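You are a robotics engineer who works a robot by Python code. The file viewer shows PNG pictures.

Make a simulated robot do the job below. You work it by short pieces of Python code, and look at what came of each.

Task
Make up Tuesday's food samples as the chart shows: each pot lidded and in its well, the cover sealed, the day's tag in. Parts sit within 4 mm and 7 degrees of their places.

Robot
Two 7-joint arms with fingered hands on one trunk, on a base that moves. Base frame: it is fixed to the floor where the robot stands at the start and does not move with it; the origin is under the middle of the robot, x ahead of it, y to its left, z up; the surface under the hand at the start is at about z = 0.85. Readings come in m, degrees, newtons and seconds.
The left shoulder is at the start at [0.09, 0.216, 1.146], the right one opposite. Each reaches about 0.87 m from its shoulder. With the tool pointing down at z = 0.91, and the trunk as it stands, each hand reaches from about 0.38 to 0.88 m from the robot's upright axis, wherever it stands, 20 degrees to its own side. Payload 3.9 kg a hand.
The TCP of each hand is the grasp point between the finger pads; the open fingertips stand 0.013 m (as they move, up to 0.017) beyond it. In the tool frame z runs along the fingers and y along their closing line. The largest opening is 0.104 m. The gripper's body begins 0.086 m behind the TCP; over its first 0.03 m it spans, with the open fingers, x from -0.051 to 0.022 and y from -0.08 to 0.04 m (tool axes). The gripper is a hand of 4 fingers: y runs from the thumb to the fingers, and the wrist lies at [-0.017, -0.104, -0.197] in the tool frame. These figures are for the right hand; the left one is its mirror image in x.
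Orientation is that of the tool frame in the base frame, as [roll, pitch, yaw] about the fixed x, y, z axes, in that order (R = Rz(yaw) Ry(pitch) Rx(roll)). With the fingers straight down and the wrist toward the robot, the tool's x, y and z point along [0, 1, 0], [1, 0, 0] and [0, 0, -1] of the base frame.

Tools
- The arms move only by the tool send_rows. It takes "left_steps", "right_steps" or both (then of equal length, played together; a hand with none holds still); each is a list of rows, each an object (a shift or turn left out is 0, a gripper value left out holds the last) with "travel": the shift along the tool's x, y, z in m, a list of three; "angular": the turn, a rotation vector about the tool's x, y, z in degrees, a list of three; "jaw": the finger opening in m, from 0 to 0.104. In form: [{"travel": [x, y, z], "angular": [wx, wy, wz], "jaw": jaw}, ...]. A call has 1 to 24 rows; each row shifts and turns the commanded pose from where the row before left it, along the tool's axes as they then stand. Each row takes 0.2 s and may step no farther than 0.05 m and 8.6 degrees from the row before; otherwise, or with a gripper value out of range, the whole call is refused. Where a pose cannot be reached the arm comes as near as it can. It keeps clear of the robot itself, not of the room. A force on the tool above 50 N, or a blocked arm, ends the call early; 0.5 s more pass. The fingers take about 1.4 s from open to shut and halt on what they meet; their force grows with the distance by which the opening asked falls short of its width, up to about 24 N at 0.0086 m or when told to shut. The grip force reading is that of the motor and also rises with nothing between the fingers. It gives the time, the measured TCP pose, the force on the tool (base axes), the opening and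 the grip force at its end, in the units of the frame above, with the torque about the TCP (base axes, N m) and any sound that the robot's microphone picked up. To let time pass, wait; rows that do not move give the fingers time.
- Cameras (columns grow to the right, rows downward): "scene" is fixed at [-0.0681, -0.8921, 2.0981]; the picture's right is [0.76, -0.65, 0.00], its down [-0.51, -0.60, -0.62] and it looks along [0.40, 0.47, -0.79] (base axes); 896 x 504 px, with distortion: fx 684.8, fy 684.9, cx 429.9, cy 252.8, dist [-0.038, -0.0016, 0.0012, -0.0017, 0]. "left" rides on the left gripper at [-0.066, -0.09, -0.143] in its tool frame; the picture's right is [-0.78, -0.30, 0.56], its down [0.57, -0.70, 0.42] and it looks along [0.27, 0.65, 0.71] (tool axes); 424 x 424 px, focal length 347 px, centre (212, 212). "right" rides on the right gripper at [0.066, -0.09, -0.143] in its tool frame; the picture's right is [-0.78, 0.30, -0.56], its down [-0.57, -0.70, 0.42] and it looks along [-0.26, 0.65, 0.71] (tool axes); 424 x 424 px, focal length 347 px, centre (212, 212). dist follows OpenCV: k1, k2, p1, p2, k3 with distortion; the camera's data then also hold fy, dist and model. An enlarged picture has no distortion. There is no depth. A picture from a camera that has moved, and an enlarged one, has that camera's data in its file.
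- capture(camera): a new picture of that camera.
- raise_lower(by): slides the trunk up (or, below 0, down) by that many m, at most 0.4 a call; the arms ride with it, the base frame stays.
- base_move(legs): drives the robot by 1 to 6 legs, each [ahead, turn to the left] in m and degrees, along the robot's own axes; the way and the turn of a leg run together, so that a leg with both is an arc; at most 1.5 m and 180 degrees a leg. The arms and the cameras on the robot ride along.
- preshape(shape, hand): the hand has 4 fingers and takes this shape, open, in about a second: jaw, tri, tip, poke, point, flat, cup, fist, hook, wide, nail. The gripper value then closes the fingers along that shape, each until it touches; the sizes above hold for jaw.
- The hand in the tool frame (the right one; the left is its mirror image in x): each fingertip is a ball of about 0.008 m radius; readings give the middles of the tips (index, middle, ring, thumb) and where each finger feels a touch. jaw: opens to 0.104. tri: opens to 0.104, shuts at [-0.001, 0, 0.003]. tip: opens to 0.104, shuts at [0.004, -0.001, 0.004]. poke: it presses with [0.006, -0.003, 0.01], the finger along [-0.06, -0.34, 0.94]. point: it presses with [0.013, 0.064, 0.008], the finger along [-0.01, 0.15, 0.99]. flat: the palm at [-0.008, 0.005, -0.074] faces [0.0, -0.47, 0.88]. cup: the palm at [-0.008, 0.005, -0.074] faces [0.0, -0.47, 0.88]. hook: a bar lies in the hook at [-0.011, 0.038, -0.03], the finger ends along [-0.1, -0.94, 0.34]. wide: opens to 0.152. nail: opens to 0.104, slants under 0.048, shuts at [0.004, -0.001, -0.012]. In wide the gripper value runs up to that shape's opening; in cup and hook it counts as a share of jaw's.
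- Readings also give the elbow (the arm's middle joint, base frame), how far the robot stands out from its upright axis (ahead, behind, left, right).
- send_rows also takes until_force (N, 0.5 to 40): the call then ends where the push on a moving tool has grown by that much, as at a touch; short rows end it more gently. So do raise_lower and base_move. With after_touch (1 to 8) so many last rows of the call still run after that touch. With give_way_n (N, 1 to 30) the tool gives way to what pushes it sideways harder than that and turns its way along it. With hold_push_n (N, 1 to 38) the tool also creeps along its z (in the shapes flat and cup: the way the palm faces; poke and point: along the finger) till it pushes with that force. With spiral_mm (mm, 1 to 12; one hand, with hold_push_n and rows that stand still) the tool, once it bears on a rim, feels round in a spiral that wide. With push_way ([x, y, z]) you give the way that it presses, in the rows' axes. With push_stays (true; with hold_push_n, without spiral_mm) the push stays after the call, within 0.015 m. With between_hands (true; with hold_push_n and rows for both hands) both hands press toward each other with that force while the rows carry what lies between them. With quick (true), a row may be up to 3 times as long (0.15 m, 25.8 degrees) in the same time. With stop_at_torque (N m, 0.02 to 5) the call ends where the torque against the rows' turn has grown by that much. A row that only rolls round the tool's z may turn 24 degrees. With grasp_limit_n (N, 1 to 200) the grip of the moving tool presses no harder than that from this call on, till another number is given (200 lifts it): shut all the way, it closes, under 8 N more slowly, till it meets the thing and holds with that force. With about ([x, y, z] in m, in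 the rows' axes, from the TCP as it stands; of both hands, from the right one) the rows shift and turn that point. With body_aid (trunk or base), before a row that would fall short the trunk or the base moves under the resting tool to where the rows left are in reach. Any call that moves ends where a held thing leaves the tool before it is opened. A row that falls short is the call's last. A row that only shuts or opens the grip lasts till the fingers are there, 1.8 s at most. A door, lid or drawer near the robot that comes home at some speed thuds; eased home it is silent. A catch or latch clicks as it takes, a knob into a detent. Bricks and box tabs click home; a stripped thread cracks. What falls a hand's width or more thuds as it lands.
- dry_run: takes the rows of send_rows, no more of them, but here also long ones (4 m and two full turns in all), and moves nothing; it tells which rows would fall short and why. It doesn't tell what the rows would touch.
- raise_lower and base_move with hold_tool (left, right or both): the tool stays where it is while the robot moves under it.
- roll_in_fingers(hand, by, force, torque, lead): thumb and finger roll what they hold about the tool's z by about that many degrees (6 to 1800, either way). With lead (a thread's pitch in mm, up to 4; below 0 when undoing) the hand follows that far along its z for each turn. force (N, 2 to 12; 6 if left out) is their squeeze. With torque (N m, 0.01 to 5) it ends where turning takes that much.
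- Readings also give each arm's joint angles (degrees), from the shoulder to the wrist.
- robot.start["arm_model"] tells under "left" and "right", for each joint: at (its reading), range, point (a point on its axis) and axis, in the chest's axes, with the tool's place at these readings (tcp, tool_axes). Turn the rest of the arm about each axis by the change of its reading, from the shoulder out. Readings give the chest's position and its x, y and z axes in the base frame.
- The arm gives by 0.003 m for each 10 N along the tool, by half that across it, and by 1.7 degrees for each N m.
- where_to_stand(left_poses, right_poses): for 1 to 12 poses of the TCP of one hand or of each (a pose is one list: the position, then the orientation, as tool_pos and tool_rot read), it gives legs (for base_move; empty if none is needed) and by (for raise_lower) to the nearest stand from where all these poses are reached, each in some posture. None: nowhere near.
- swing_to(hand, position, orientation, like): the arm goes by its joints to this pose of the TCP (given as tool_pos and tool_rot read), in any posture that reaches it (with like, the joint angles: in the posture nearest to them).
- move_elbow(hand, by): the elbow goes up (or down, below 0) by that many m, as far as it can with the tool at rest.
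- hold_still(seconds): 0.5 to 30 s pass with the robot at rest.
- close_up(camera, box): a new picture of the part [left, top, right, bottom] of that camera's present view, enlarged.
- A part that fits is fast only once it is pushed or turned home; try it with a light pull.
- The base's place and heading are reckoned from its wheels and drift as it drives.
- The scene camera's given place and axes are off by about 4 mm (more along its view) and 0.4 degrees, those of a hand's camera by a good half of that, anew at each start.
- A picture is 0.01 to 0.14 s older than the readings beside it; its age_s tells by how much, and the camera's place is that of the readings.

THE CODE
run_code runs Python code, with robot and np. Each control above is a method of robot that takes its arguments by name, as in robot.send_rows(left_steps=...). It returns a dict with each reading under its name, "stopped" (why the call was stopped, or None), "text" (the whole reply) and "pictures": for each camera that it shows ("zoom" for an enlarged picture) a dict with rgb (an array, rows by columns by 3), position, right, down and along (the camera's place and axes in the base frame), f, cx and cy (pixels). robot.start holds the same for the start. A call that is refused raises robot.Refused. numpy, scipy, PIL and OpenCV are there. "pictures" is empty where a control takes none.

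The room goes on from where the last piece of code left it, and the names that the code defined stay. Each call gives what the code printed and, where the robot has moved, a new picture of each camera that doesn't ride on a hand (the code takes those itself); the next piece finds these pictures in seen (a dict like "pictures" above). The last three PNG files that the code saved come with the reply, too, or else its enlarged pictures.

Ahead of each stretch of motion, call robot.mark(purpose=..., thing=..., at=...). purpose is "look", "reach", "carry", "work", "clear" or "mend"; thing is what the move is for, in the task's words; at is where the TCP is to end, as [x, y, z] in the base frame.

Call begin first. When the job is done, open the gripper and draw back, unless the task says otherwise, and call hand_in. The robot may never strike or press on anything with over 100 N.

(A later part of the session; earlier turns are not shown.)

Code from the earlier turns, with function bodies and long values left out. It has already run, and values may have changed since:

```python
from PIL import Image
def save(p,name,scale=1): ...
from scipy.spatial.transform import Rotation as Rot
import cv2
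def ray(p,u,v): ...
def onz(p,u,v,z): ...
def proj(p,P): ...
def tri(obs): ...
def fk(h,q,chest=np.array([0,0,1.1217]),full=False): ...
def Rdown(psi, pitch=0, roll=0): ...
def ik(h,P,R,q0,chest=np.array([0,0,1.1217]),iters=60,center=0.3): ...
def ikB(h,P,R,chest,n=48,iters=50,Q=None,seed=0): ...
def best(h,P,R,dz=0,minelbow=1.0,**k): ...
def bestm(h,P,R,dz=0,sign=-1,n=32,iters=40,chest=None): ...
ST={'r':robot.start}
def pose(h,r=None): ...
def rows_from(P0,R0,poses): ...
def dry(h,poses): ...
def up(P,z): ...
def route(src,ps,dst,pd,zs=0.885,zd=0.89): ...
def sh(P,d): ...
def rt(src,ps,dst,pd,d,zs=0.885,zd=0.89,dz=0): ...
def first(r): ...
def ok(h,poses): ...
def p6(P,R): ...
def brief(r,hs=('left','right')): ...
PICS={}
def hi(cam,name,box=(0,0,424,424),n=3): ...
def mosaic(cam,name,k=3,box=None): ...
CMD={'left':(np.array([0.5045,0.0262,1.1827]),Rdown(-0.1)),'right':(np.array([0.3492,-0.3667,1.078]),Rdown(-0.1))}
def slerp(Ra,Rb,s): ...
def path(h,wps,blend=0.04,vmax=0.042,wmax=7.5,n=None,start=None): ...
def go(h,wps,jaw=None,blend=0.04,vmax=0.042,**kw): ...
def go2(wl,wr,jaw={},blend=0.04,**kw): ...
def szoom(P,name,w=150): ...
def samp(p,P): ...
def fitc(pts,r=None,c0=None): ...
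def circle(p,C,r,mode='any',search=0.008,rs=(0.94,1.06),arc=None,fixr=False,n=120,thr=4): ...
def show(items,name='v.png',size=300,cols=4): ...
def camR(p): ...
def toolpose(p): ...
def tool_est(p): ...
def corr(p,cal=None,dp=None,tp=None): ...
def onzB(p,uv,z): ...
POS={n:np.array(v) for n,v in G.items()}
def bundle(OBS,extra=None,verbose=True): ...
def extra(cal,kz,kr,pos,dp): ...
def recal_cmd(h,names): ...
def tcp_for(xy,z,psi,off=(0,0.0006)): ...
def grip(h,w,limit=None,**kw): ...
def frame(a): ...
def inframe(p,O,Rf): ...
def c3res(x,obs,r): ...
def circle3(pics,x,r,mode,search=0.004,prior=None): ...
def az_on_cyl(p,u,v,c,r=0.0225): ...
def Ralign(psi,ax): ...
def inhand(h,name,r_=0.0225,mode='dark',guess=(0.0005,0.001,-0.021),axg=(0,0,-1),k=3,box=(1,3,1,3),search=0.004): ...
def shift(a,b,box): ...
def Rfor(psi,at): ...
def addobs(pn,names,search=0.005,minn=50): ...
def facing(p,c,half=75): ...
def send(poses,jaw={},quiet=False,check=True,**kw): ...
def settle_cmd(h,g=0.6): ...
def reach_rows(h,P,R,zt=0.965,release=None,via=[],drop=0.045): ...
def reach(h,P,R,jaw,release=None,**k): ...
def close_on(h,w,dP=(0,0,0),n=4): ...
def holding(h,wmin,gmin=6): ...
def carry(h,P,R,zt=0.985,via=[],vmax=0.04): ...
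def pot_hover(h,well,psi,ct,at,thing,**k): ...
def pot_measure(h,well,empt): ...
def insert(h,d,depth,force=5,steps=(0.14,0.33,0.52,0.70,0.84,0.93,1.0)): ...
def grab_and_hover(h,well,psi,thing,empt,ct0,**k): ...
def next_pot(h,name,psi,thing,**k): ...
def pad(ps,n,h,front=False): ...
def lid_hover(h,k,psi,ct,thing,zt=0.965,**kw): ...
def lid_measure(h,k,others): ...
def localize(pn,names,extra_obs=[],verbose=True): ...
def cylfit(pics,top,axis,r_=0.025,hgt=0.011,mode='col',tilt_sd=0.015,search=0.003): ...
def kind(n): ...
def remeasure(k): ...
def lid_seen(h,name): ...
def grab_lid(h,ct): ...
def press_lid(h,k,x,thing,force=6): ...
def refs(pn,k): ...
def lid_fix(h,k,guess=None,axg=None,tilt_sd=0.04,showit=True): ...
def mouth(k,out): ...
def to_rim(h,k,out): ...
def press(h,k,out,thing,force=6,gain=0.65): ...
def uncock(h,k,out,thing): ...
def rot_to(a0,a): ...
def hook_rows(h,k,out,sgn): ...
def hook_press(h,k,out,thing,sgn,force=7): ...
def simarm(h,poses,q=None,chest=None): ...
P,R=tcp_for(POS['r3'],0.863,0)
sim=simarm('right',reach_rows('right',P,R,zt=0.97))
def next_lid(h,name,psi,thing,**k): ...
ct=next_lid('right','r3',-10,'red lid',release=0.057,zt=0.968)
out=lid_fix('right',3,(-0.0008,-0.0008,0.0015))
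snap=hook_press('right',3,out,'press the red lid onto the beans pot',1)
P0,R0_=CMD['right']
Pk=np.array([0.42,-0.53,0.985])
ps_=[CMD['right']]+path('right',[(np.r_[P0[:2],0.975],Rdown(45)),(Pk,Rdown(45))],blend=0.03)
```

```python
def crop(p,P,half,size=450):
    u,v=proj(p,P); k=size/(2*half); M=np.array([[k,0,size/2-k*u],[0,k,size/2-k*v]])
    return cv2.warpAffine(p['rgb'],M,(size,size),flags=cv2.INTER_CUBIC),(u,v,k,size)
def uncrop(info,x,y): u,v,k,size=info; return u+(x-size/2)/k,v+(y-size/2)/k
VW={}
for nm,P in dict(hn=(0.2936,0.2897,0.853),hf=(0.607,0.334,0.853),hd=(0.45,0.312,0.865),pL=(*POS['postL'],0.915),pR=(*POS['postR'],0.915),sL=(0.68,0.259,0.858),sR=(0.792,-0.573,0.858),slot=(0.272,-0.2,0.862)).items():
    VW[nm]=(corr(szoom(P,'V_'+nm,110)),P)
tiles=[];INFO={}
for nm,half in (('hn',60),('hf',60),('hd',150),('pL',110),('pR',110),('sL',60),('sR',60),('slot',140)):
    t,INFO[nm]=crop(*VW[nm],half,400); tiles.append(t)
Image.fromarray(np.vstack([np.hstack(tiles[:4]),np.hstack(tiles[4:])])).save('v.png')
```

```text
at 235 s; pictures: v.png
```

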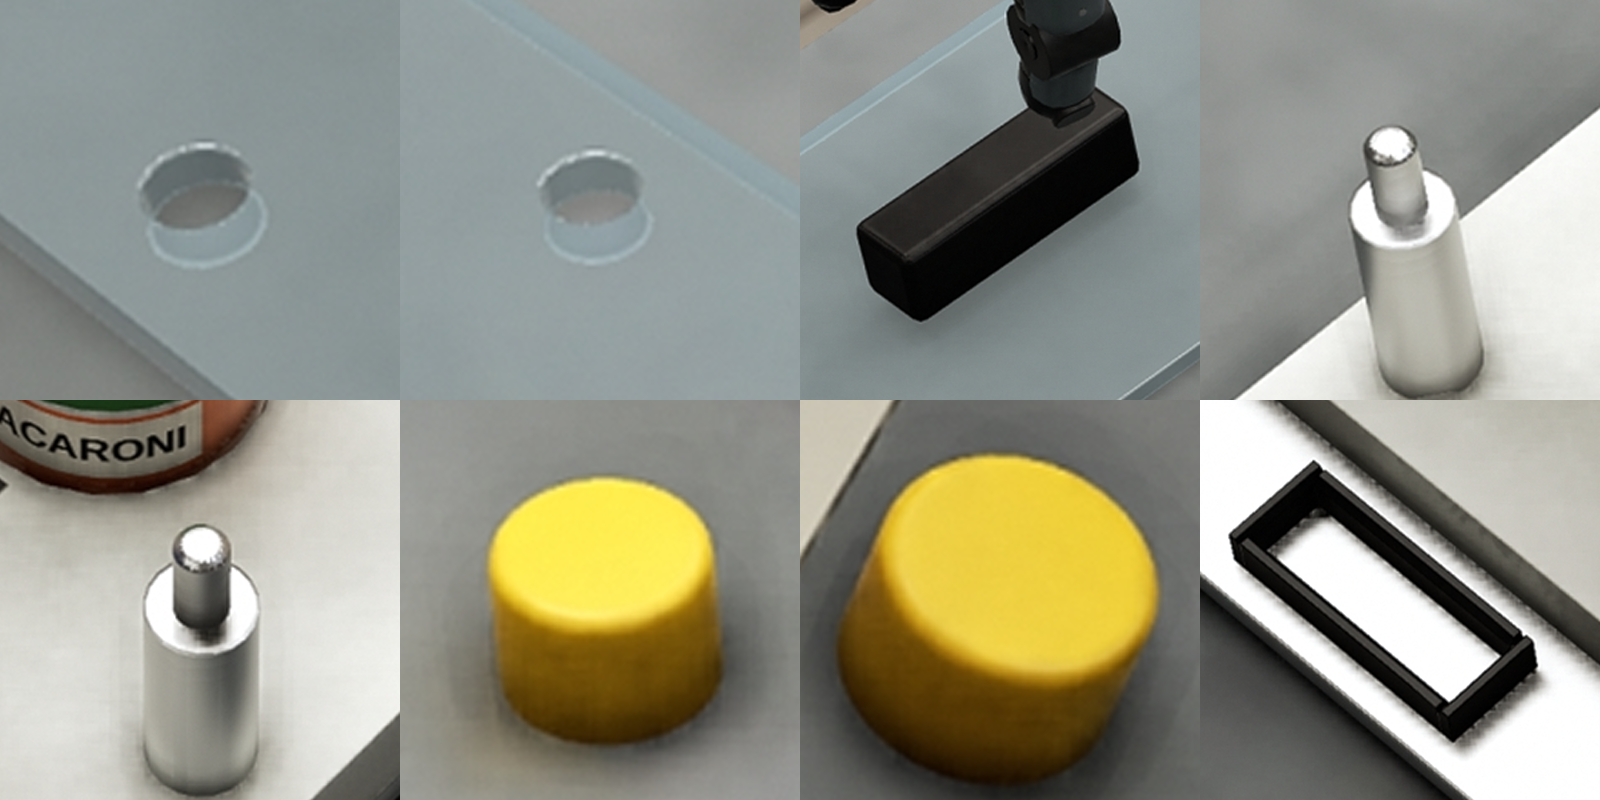

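```python
def cz(nm,x,y,z): return onz(VW[nm][0],*uncrop(INFO[nm],x,y),z)
def zat(p,uv,xy):
    o,d=ray(p,*uv); t=(np.array(xy)-o[:2])@d[:2]/(d[:2]@d[:2]); return o+t*d
hn=cz('hn',207,225,0.850); hf=cz('hf',199,225,0.850)
print('holes',hn,hf,np.linalg.norm(hf-hn),'top z',zat(VW['hn'][0],uncrop(INFO['hn'],195,186),hn[:2]),zat(VW['hf'][0],uncrop(INFO['hf'],190,187),hf[:2]),'dia',np.linalg.norm(cz('hn',147,225,0.85)-cz('hn',267,225,0.85)))
print('post R shoulder',zat(VW['pR'][0],uncrop(INFO['pR'],202,205),POS['postR']),'top',zat(VW['pR'][0],uncrop(INFO['pR'],202,144),POS['postR']),'pin dia',np.linalg.norm(cz('pR',174,180,0.925)-cz('pR',230,180,0.925)))
print('post L shoulder',zat(VW['pL'][0],uncrop(INFO['pL'],203,208),POS['postL']),'top',zat(VW['pL'][0],uncrop(INFO['pL'],190,142),POS['postL']))
pl1=corr(PICS['LC1'])
print('handle top corners',tri([(VW['hd'][0],*uncrop(INFO['hd'],298,90)),(pl1,904,791)]),tri([(VW['hd'][0],*uncrop(INFO['hd'],58,226)),(pl1,650,951)]),'bottom',tri([(VW['hd'][0],*uncrop(INFO['hd'],340,168)),(pl1,974,883)]))
print([cz('hd',x,y,0.8555) for x,y in ((340,168),(121,322),(71,289))])
for nm,(xb,yb),(xt,yt),w in (('sL',(210,262),(201,155),(89,313)),('sR',(172,268),(219,168),(80,358))):
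    b=cz(nm,xb,yb,0.8505); t=zat(VW[nm][0],uncrop(INFO[nm],xt,yt),b[:2]); print(nm,b,t,np.linalg.norm(cz(nm,w[0],yt,t[2])-cz(nm,w[1],yt,t[2])))
print('slot outer bottom',[cz('slot',x,y,0.858) for x,y in ((35,162),(255,341),(337,268))])
for z in (0.866,0.868): print('slot top',z,[cz('slot',x,y,z)[:2] for x,y in ((115,62),(28,137),(246,316),(334,242))],'inner',[cz('slot',x,y,z)[:2] for x,y in ((116,79),(50,137),(246,298),(312,240))])
```

```text
holes [0.2934 0.2894 0.85  ] [0.6065 0.334  0.85  ] 0.31624370973111504 top z [0.2935 0.2894 0.8552] [0.6062 0.3342 0.855 ] dia 0.010982534503577468
post R shoulder [ 0.4045 -0.3388  0.9137] top [ 0.4045 -0.3388  0.9293] pin dia 0.007577916371016447
post L shoulder [ 0.3602 -0.0257  0.913 ] top [ 0.3602 -0.0257  0.9288]
handle top corners (array([0.4832, 0.3229, 0.8739]), [np.float64(0.002756956742617045), np.float64(0.002756956742617166)]) (array([0.4152, 0.3147, 0.8765]), [np.float64(0.00012677360185396603), np.float64(0.00012677360185392553)]) bottom (array([0.4845, 0.3076, 0.8571]), [np.float64(0.0003267673243887962), np.float64(0.000326767324389018)])
[array([0.4854, 0.3089, 0.8555]), array([0.4179, 0.2988, 0.8555]), array([0.4147, 0.3157, 0.8555])]
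sL [0.6799 0.2582 0.8505] [0.68   0.2581 0.8645] 0.021906724306134117
sR [ 0.7904 -0.5738  0.8505] [ 0.7904 -0.5739  0.8654] 0.022168931458882945
slot outer bottom [array([ 0.2549, -0.1719,  0.858 ]), array([ 0.2635, -0.228 ,  0.858 ]), array([ 0.2836, -0.2252,  0.858 ])]
slot top 0.866 [array([ 0.2761, -0.1685]), array([ 0.2548, -0.1714]), array([ 0.2632, -0.2271]), array([ 0.2841, -0.2249])] inner [array([ 0.2741, -0.1716]), array([ 0.2579, -0.174 ]), array([ 0.2653, -0.2241]), array([ 0.2814, -0.222 ])]
slot top 0.868 [array([ 0.2755, -0.1696]), array([ 0.2543, -0.1726]), array([ 0.2626, -0.2282]), array([ 0.2836, -0.2259])] inner [array([ 0.2736, -0.1727]), array([ 0.2574, -0.1751]), array([ 0.2648, -0.2252]), array([ 0.2808, -0.2231])]
at 235 s; pictures: none, as the robot has not moved
```

```python
cen=0.5*(hn+hf); ang=np.degrees(np.arctan2(*(hf-hn)[[1,0]])); print(cen,ang)
Pc,Rc=tcp_for(cen,0.8712,ang+90,(0.0007,-0.0005))
robot.mark(purpose='reach',thing='cover handle',at=Pc.tolist())
r=send({'left':path('left',[(Pc+[0,0,0.03],Rc),(Pc+[0,0,0.008],Rc)],blend=0.015,vmax=0.02)+[(Pc+[0,0,0.002],Rc),(Pc,Rc)]},{'left':0.036}); settle_cmd('left')
r=close_on('left',0.007,np.clip(Pc-CMD['left'][0],-0.002,0.002),n=6)
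p=corr(mosaic('left','LC2')); save(p,'l.png')
```

```text
[0.4499 0.3117 0.85  ] 8.109556447517011
t 236.1 stopped None {}
  left [0.4487, 0.3115, 0.8725] [-179.8, 0.3, -171.9] F [0.2, 1.4, 0.1] T [-0.01, -0.03, 0.02] w 0.0356 g 0.0 q [93.5, 65.9, -103.4, 87.3, -99.3, 95.1, -43.9]
   measured-cmd mm [-1.8533 -0.8239  1.3   ]
t 237.5 stopped None {}
  left [0.452, 0.3136, 0.8696] [-179.9, 0.3, -171.9] F [0.3, -0.6, 0.4] T [0.06, 0.0, -0.01] w 0.0148 g 23.2 q [93.3, 65.8, -103.5, 86.8, -99.5, 94.9, -44.1]
   tips [[-0.0077, 0.016, 0.004], [0.0107, 0.0155, 0.0033], [0.0311, -0.0071, -0.0611], [0.0001, -0.0153, 0.0016]] touch [[-0.0081, 0.0113, 0.0043], [0.0113, 0.0108, 0.0028], None, [-0.0003, -0.0089, 0.0019]]
at 238 s; pictures: scene, l.png
```

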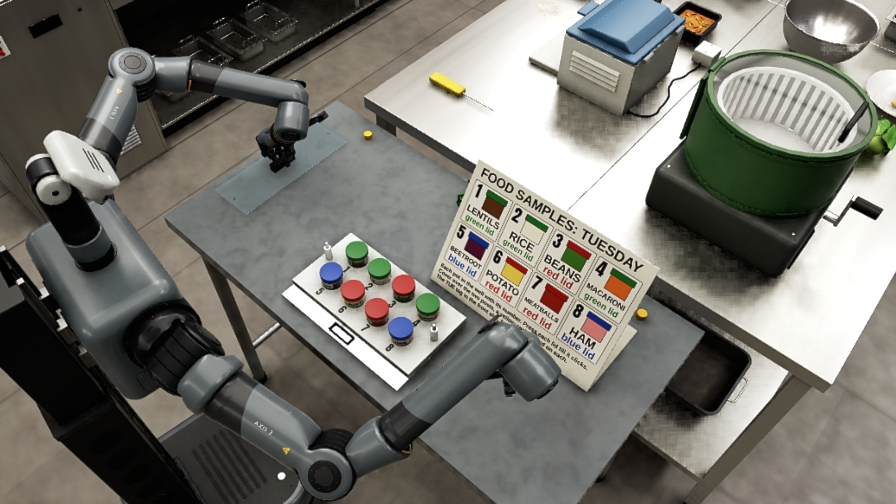

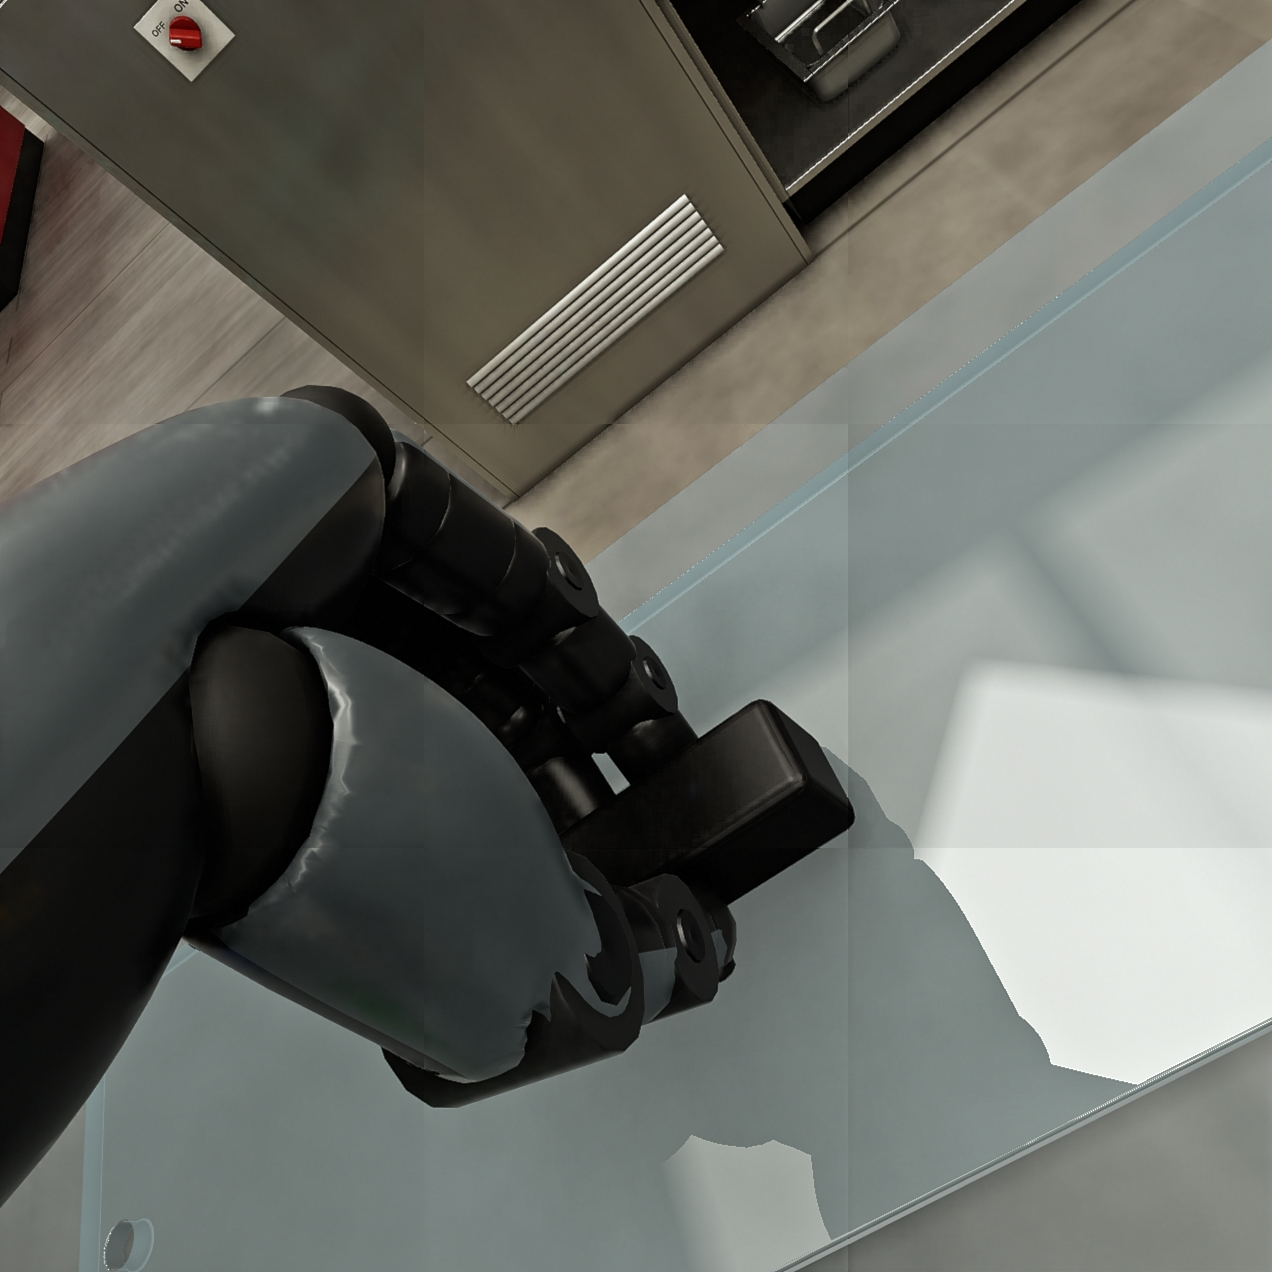

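```python
def hole_now(nm):
    q=corr(szoom(VW[nm][1],'tmp',110)); u,v,_,_=INFO[nm]; u,v=int(u),int(v)
    dx,dy,c=shift(VW[nm][0],q,(u-26,v-24,u+26,v+24)); b=uncrop(INFO[nm],*((207,225) if nm=='hn' else (199,225)))
    return onz(q,b[0]+dx,b[1]+dy,0.850),c
(h1,c1),(h2,c2)=hole_now('hn'),hole_now('hf'); Pt,Rt=p['tool']
HT=[Rt.T@(h1-Pt),Rt.T@(h2-Pt)]; print(h1,h2,c1,c2,HT)
print('left hole by hand camera',Rt.T@(onz(p,133,1243,0.850)-Pt),Rt.T@(onz(p,126,1247,0.855)-Pt))
P0,R0_=CMD['left']
robot.mark(purpose='carry',thing='cover onto the two posts',at=[0.382,-0.182,0.934])
r=go('left',[(P0+[0,0,0.03],R0_)],vmax=0.015); print(r['left_fingertips'],r.get('left_touch'))
p2_=corr(mosaic('left','LC3'))
print('hole shift in hand picture',shift(p,p2_,(100,1215,160,1245)),'handle',shift(p,p2_,(740,690,860,830)))
Image.fromarray(np.hstack([p['rgb'][1000:,:400],p2_['rgb'][1000:,:400]])).resize((1600,544)).save('v.png')
save(corr(szoom((0.45,0.312,0.88),'tmp',200)),'s.png')
```

```text
[0.2932 0.2908 0.85  ] [0.6061 0.3362 0.85  ] 0.94725835 0.93762547 [array([0.16  , 0.0006, 0.0199]), array([-0.1562,  0.0015,  0.0215])]
left hole by hand camera [0.1626 0.0011 0.0199] [ 0.158  -0.0015  0.0149]
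t 238.6 stopped None {}
  left [0.4516, 0.3125, 0.9011] [-179.8, 0.4, -171.9] F [0.2, 0.5, -3.1] T [-0.03, -0.01, 0.03] w 0.0147 g 21.8 q [95.9, 67.5, -102.3, 87.7, -98.6, 97.7, -45.8]
[[-0.0077, 0.016, 0.004], [0.011, 0.0159, 0.0035], [0.0305, -0.0045, -0.0639], [0.0001, -0.0153, 0.0016]] [[-0.0083, 0.0101, 0.0033], [0.0104, 0.0112, 0.0028], None, [0.0005, -0.0085, 0.0018]]
hole shift in hand picture (np.float64(5.104787282645702), np.float64(-4.742685258388519), np.float32(0.72534895)) handle (np.float64(0.08519363403320312), np.float64(0.8193571269512177), np.float32(0.9828813))
at 239 s; pictures: scene, v.png, s.png
```

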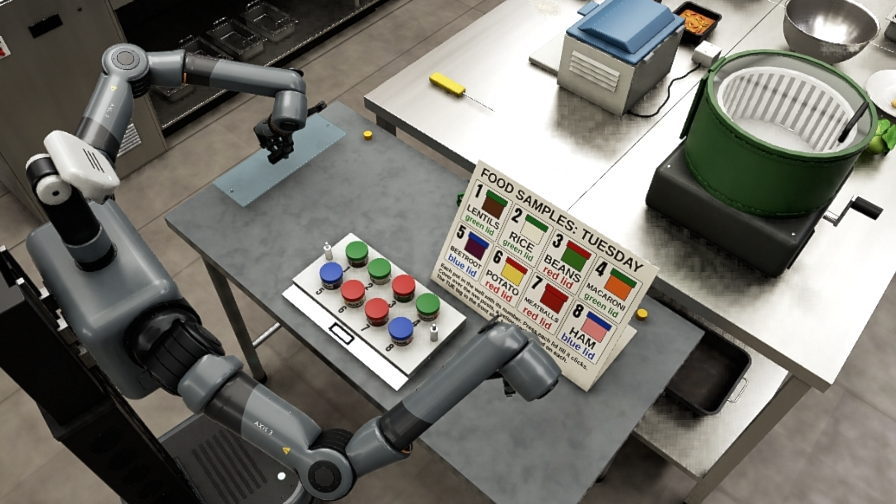

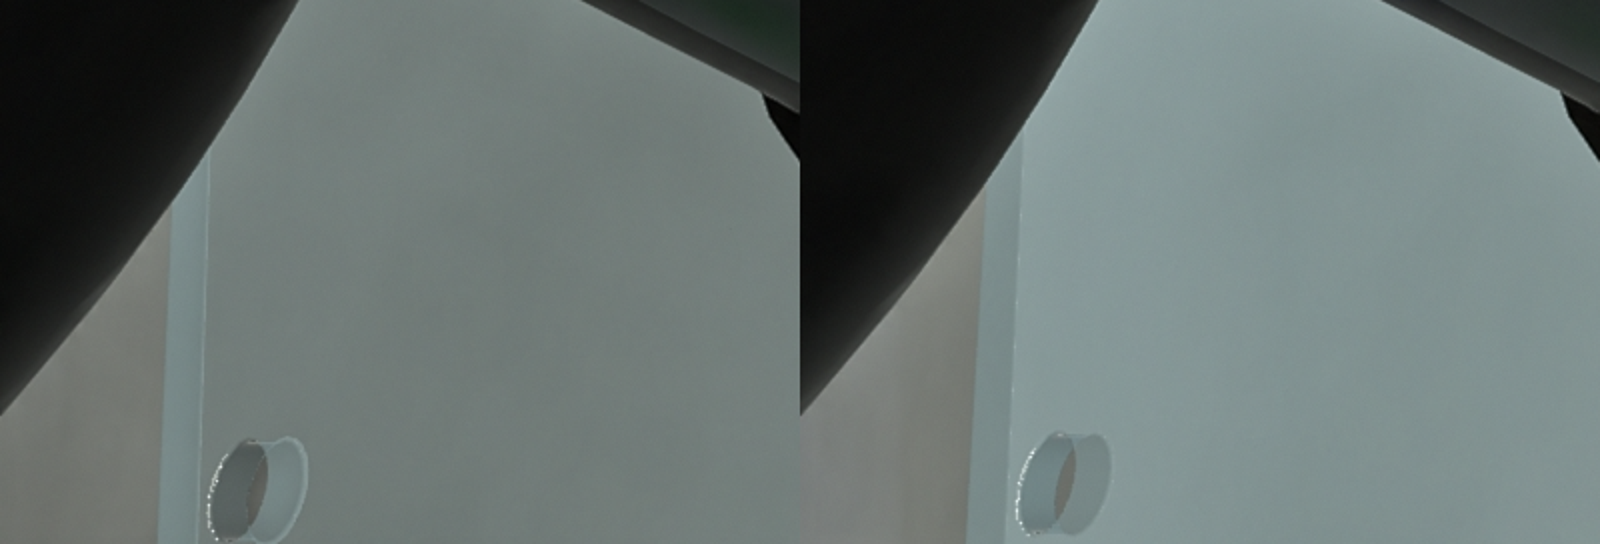

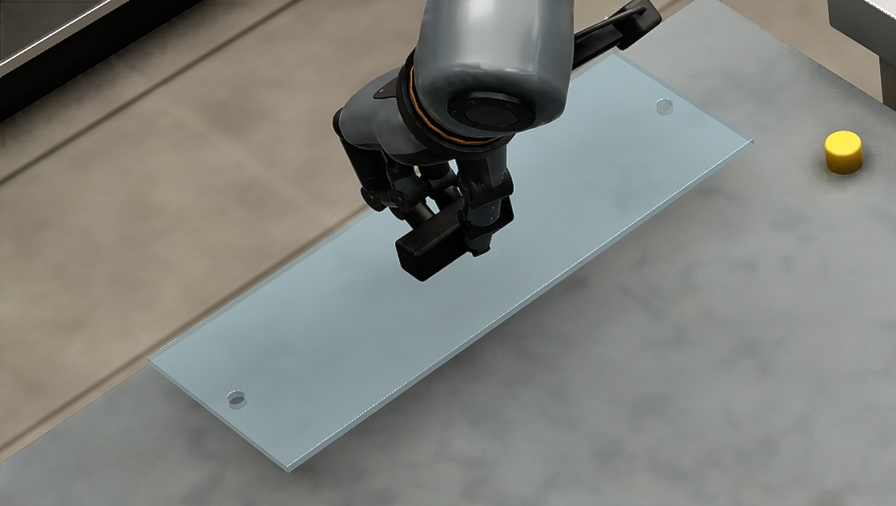

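```python
HT=[np.array([0.160,0.0015,0.0211]),np.array([-0.1562,0.0003,0.0205])]
pL,pR=POS['postL'],POS['postR']; dpsi=np.degrees(np.arctan2(*(pL-pR)[[1,0]]))-90
Rk=Rdown(dpsi+np.degrees(np.arctan2(HT[0][1]-HT[1][1],0.316))); print(dpsi,Rk@(HT[0]-HT[1]),pL-pR)
Pk=np.r_[0.5*(pL+pR),0.938]-Rk@(0.5*(HT[0]+HT[1])); print(Pk)
P0,R0_=CMD['left']; A=np.r_[P0[:2],0.975]; B=np.r_[Pk[:2],0.975]
ps_=path('left',[(A+[-0.003,-0.02,0],slerp(R0_,Rk,0.03)),(A+(B-A)*0.8,slerp(R0_,Rk,0.93)),(B,Rk),(Pk+[0,0,0.006],Rk)],blend=0.03,vmax=0.036,wmax=6.5)+[(Pk+[0,0,0.002],Rk),(Pk,Rk)]
print(len(ps_))
r=send({'left':ps_}); settle_cmd('left'); print(r['left_fingertips'],r.get('left_touch'))
def cover_look():
    T={}
    T['sL']=corr(szoom((*pL,0.93),'tmp',110)); T['sR']=corr(szoom((*pR,0.93),'tmp',110))
    T['hL']=corr(mosaic('left','tmpL',5,(3,5,0,2)))
    q=corr(PICS['RP1']); u,v=proj(q,np.r_[pR,0.93]); i=int(v/3*6//424); j=int(u/3*6//424)
    T['hR']=corr(mosaic('right','tmpR',6,(max(i-1,0),i+2,max(j-1,0),j+2)))
    tiles=[]
    for nm,P,half in (('sL',pL,70),('sR',pR,70),('hL',pL,170),('hR',pR,170)):
        t,INFO['c'+nm]=crop(T[nm],np.r_[P,0.931],half,500); tiles.append(t)
    Image.fromarray(np.vstack([np.hstack(tiles[:2]),np.hstack(tiles[2:])])).save('v.png'); return T
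T=cover_look()
```

```text
8.05230334915926 [-0.0443  0.3131 -0.0006] [-0.0443  0.3129]
[ 0.3816 -0.1841  0.9588]
21
t 243.7 stopped None {}
  left [0.3838, -0.1836, 0.9617] [179.6, 0.5, 98.4] F [0.2, -0.4, -3.2] T [0.01, -0.01, 0.02] w 0.015 g 22.1 q [111.5, 16.5, -85.9, 80.5, -104.9, 82.6, -82.3]
   measured-cmd mm [2.2405 0.5351 2.9   ]
[[-0.0082, 0.0152, 0.0032], [0.0109, 0.0151, 0.0026], [0.0297, -0.0046, -0.0634], [0.0001, -0.0153, 0.0016]] [[-0.0076, 0.0094, 0.0043], [0.0114, 0.0102, 0.0026], None, [0.0006, -0.0096, 0.0025]]
at 244 s; pictures: scene, v.png
```

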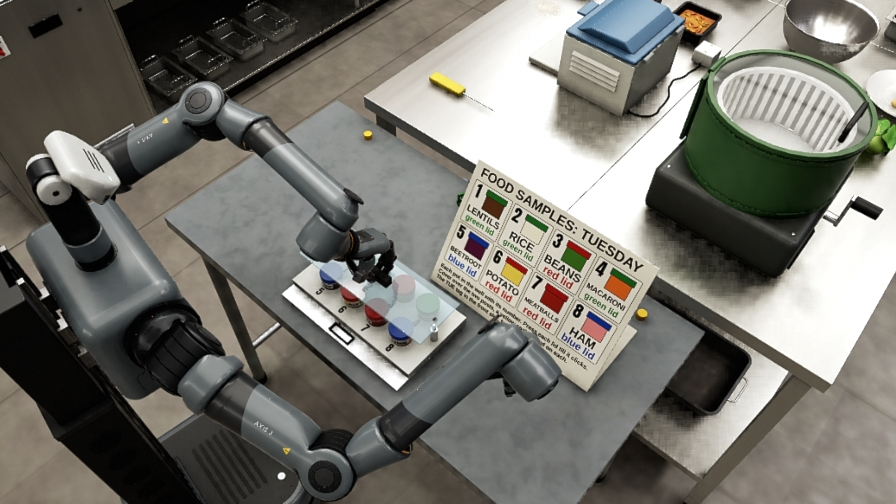

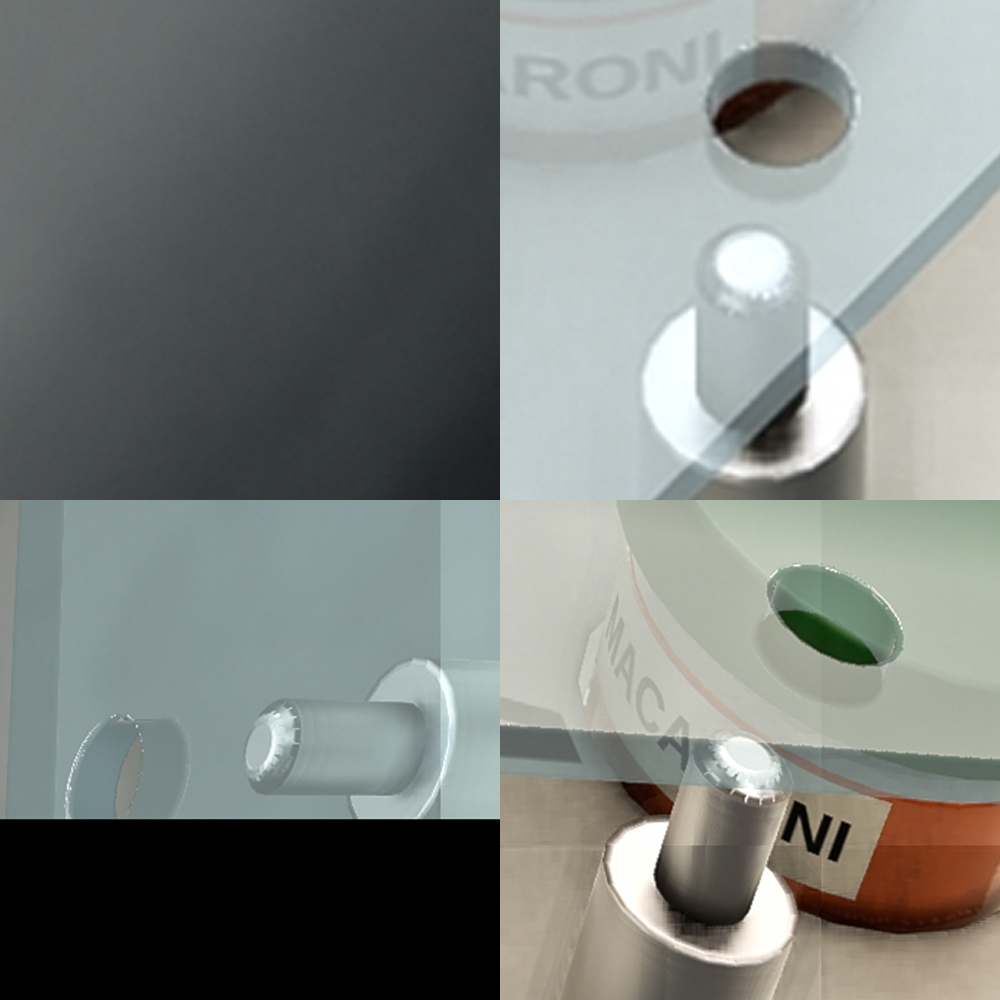

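```python
def cover_offsets(T,pts):
    def uv(nm,P):
        h_,pin=pts[nm]; a=np.array(uncrop(INFO['c'+nm],*h_)); b=np.array(uncrop(INFO['c'+nm],*pin)); return a-b+proj(T[nm],np.r_[P,0.9292])
    HR,e=tri([(T['sR'],*uv('sR',pR)),(T['hR'],*uv('hR',pR))]); print('right hole top',(HR[:2]-pR)*1e3,HR[2],np.array(e)*1e3)
    Pt,Rt=T['hL']['tool']; pred=[Pt+Rt@(h_-[0,0,0.005]) for h_ in HT]; print('predicted',(pred[0][:2]-pL)*1e3,pred[0][2],(pred[1][:2]-pR)*1e3,pred[1][2])
    for z in (pred[1][2],pred[1][2]-0.001): print(' right at z',z,[(onz(T[n],*uv(n,pR),z)[:2]-pR)*1e3 for n in('sR','hR')])
    zc=0.5*(pred[0][2]+pred[1][2])
    for z in (pred[0][2],2*zc-HR[2]): print(' left at z',z,(onz(T['hL'],*uv('hL',pL),z)[:2]-pL)*1e3)
cover_offsets(T,dict(sR=((281,104),(252,258)),hR=((335,115),(252,258)),hL=((104,275),(258,247))))
```

```text
right hole top [2.9098 0.5594] 0.9451371683729376 [0.1117 0.1117]
predicted [ 1.1649 -0.337 ] 0.944506934570171 [ 2.0681 -0.3376] 0.947786519245541
 right at z 0.947786519245541 [array([ 1.9359, -0.7139]), array([ 1.4465, -2.4783])]
 right at z 0.946786519245541 [array([ 2.3486, -0.2324]), array([ 1.9525, -1.3415])]
 left at z 0.944506934570171 [-2.3041  0.7569]
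 left at z 0.9471562854427745 [-3.1909 -3.1612]
at 244 s; pictures: none, as the robot has not moved
```

```python
P0,R0_=CMD['left']; Rn=Rot.from_euler('z',-0.95,degrees=True).as_matrix()@R0_; d=np.array([-0.0002,-0.0002,0])
r=send({'left':[(P0+d*s+[0,0,-z],slerp(R0_,Rn,s)) for s,z in ((0.6,0.004),(1,0.007),(1,0.0085))]})
T=cover_look()
```

```text
t 244.8 stopped None {}
  left [0.3835, -0.1831, 0.9529] [179.5, 0.1, 97.1] F [-0.1, -0.3, -2.9] T [0.04, 0.0, 0.03] w 0.015 g 22.8 q [111.0, 16.3, -86.5, 80.9, -105.7, 81.6, -82.6]
at 245 s; pictures: scene, v.png
```

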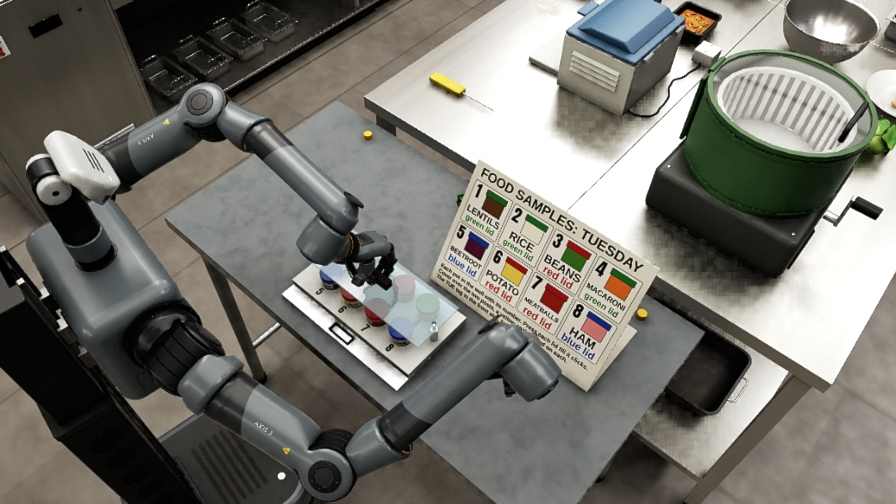

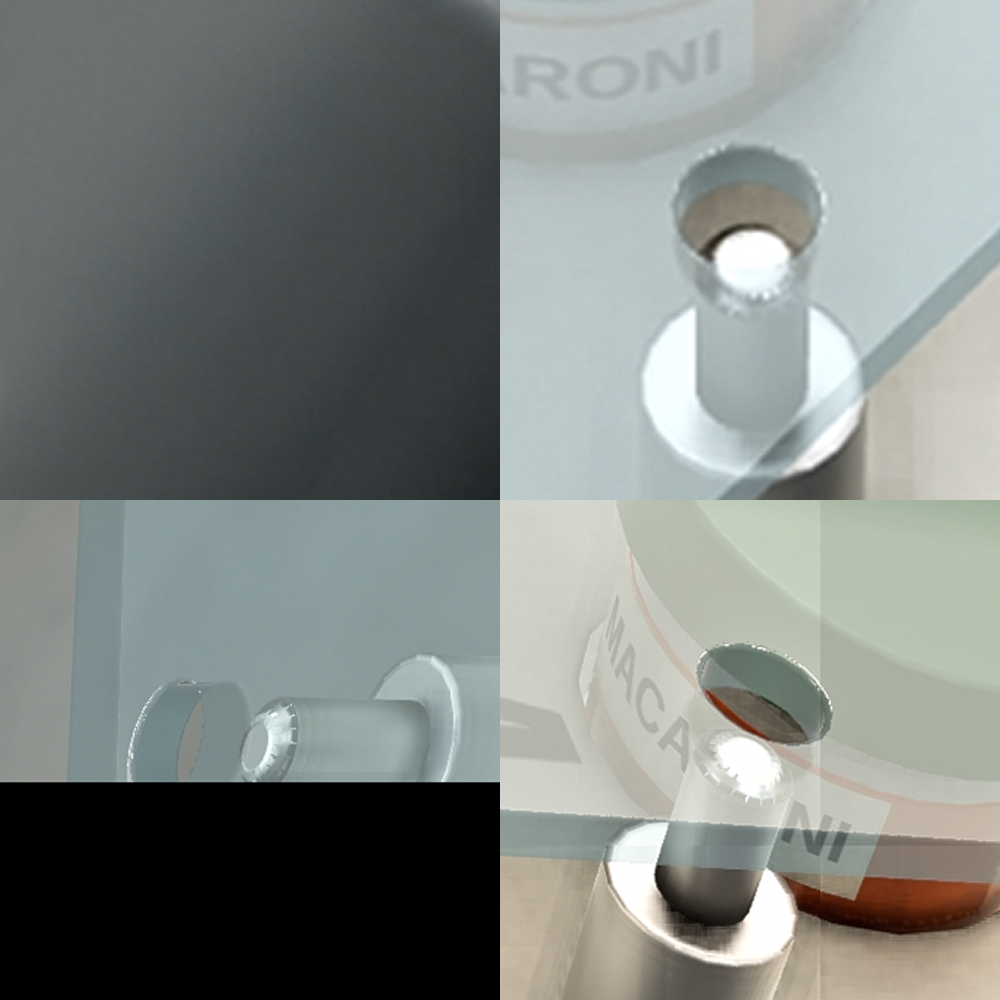

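```python
cover_offsets(T,dict(sR=((249,207),(252,258)),hR=((264,194),(252,258)),hL=((167,242),(254,245))))
```

```text
right hole top [-0.6084 -0.1678] 0.9363926645127536 [0.176 0.176]
predicted [4.48   0.4583] 0.9375041866252014 [-1.371  -0.4576] 0.9387844460983611
 right at z 0.9387844460983611 [array([-1.392 , -1.2968]), array([-1.9122, -2.8022])]
 right at z 0.9377844460983611 [array([-0.9853, -0.8195]), array([-1.4476, -1.721 ])]
 left at z 0.9375041866252014 [0.3786 0.8136]
 left at z 0.939895968210809 [-0.5021 -2.7463]
at 245 s; pictures: none, as the robot has not moved
```

```python
P0,R0_=CMD['left']; Rn=Rot.from_euler('z',0.1,degrees=True).as_matrix()@R0_
r=send({'left':[(P0+[0,0,-z],Rn) for z in (0.002,0.005,0.008,0.0115,0.015,0.0175,0.0195,0.021)]},until_force=5)
T=cover_look()
```

```text
t 247.2 stopped stopped in row 8 (left hand): the force on the tool changed by as much as was asked; the commanded pose now lies on the row's line, as far along as the tool got {}
  left [0.3829, -0.1837, 0.9349] [179.5, 0.1, 97.1] F [0.1, 0.5, -0.2] T [-0.01, 0.0, -0.01] w 0.0151 g 22.6 q [109.8, 15.2, -87.8, 80.8, -106.9, 80.5, -81.2]
at 247 s; pictures: scene, v.png
```

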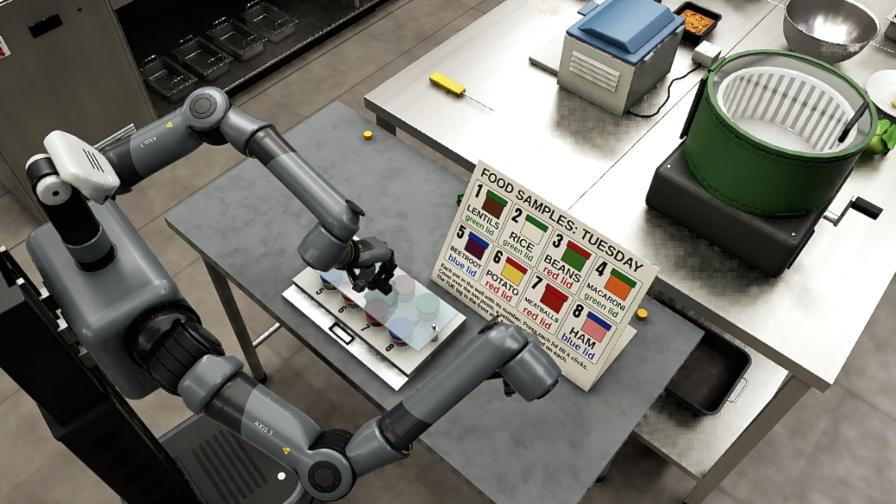

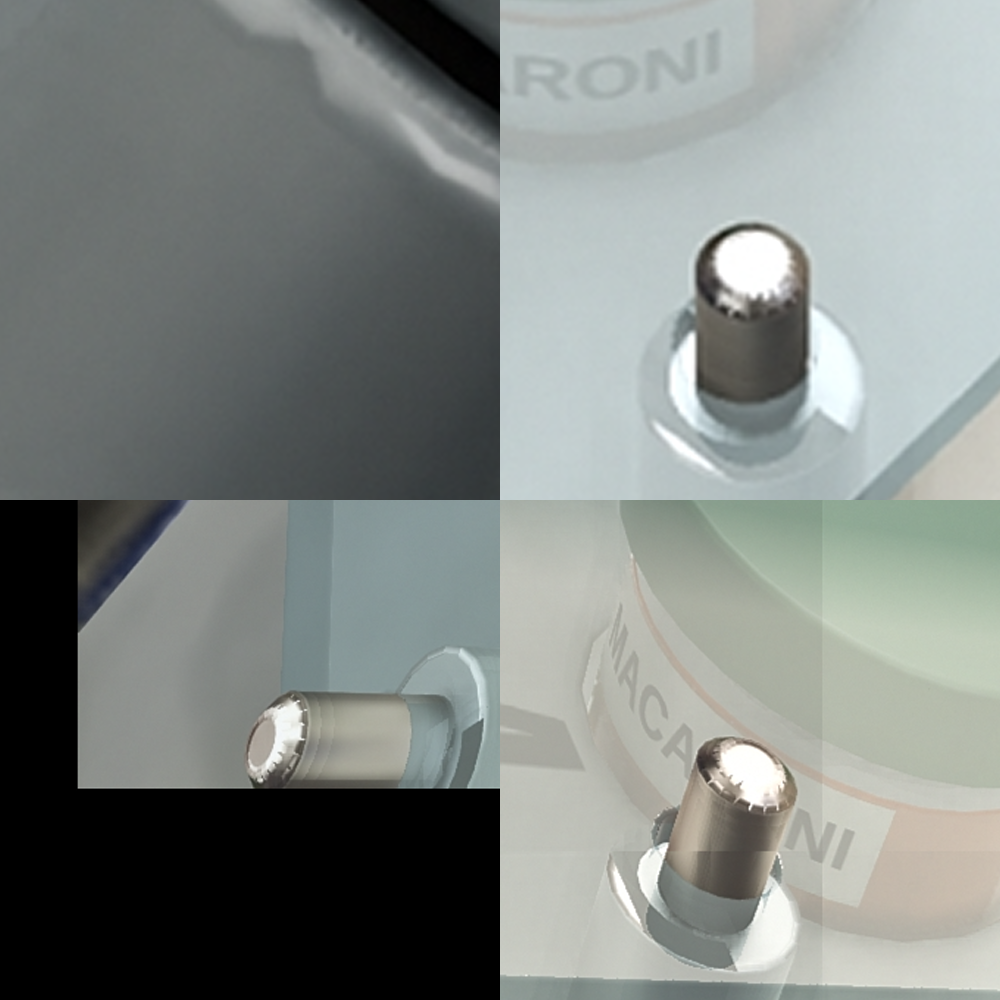

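```python
POS['sealL']=np.array([0.680,0.2582]); POS['sealR']=np.array([0.7904,-0.5738])
P,R=tcp_for(POS['sealL'],0.870,12,(0.001,0.001))
robot.mark(purpose='reach',thing='left yellow seal',at=[float(P[0]),float(P[1]),0.865])
r=reach('left',P,R,0.04,release=0.036,zt=0.975)
p=corr(mosaic('left','Lp',4,(1,4,1,3))); Pt,Rt=p['tool']
x,it,e=cylfit([p],np.r_[POS['sealL'],0.8645],np.array([0,0,1.]),r_=0.011,hgt=0.0135,tilt_sd=0.002); print(x,e,'in tool',Rt.T@(x[:3]-Pt)*1e3,r['left_fingertips'])
f=circle(p,np.r_[POS['sealL'],0.8645],0.0108,'col',search=0.004,rs=(0.9,1.1)); print(f['c'],f['r'],f['n'],'in tool',Rt.T@(f['c']-Pt)*1e3)
show(it+[(p,f,'')],cols=3,size=400)
```

```text
t 252.5 stopped None {}
  left [0.6791, 0.2574, 0.8707] [179.4, 0.1, 101.8] F [0.3, 0.8, -0.1] T [0.02, 0.01, 0.02] w 0.0404 g 0.1 q [81.4, 48.1, -87.1, 44.7, -96.4, 46.3, -147.4]
   measured-cmd mm [-0.1298  0.3861  0.7   ]
[ 0.6778  0.2571  0.8677 -0.0001 -0.0002] 0.0968433695350563 in tool [ 0.9153 -1.7143  4.0804] [[-0.0081, 0.0283, 0.0043], [0.0118, 0.0279, 0.003], [0.0298, -0.0068, -0.0541], [0.0007, -0.029, 0.0027]]
[0.6796 0.2592 0.8645] 0.010968805594536665 106 in tool [2.6036 0.5215 7.3234]
at 253 s; pictures: scene, v.png
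```

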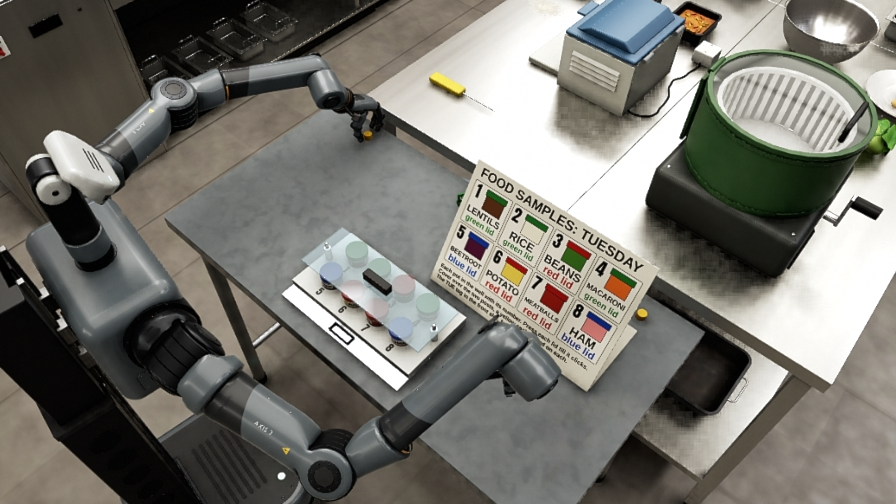

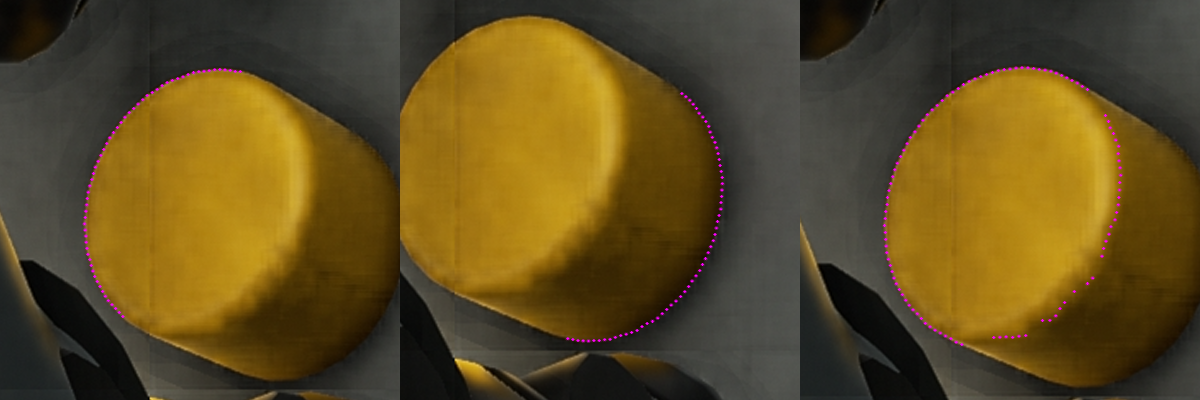

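```python
for hg in (0.014,0.0145,0.015):
    x,it,e=cylfit([p,VW['sL'][0]],np.r_[POS['sealL'],0.8655],np.array([0,0,1.]),r_=0.011,hgt=hg,tilt_sd=0.002,search=0.002); print(hg,x,e)
P0,R0_=CMD['left']; d=R0_@np.array([0.0004,-0.0008,0])
r=send({'left':[(P0+d+[0,0,-0.004],R0_),(P0+d+[0,0,-0.0056],R0_)]},{'left':0.032})
r=close_on('left',0.012,n=5)
p=corr(mosaic('left','Lp',4,(1,4,1,3))); Image.fromarray(p['rgb'][800:1400,600:1200]).resize((900,900)).save('l.png')
```

```text
0.014 [ 0.6802  0.2581  0.8634 -0.0001 -0.118 ] 0.19277909706852914
0.0145 [ 0.6809  0.2599  0.8626 -0.0002 -0.0006] 0.1875951382745173
0.015 [0.6808 0.2602 0.8627 0.0001 0.0178] 0.21232074247443977
t 253.4 stopped None {}
  left [0.678, 0.2579, 0.8636] [179.4, 0.1, 101.9] F [1.0, 0.8, -1.0] T [-0.01, 0.0, -0.01] w 0.0301 g 0.0 q [80.9, 48.1, -87.3, 45.0, -96.8, 45.8, -146.9]
t 255.5 stopped None {}
  left [0.6781, 0.2578, 0.8637] [179.4, 0.1, 101.9] F [0.1, -0.4, -0.5] T [-0.03, 0.02, -0.01] w 0.0156 g 9.4 q [80.9, 48.1, -87.3, 45.0, -96.8, 45.8, -146.9]
   tips [[-0.0078, 0.015, 0.0028], [0.0103, 0.0149, 0.0035], [0.03, -0.0059, -0.0635], [0.0003, -0.0141, 0.0022]] touch [[-0.0053, 0.0109, 0.0024], [0.0081, 0.0119, 0.0024], None, [-0.0002, -0.0078, 0.0014]]
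at 255 s; pictures: scene, l.png
```

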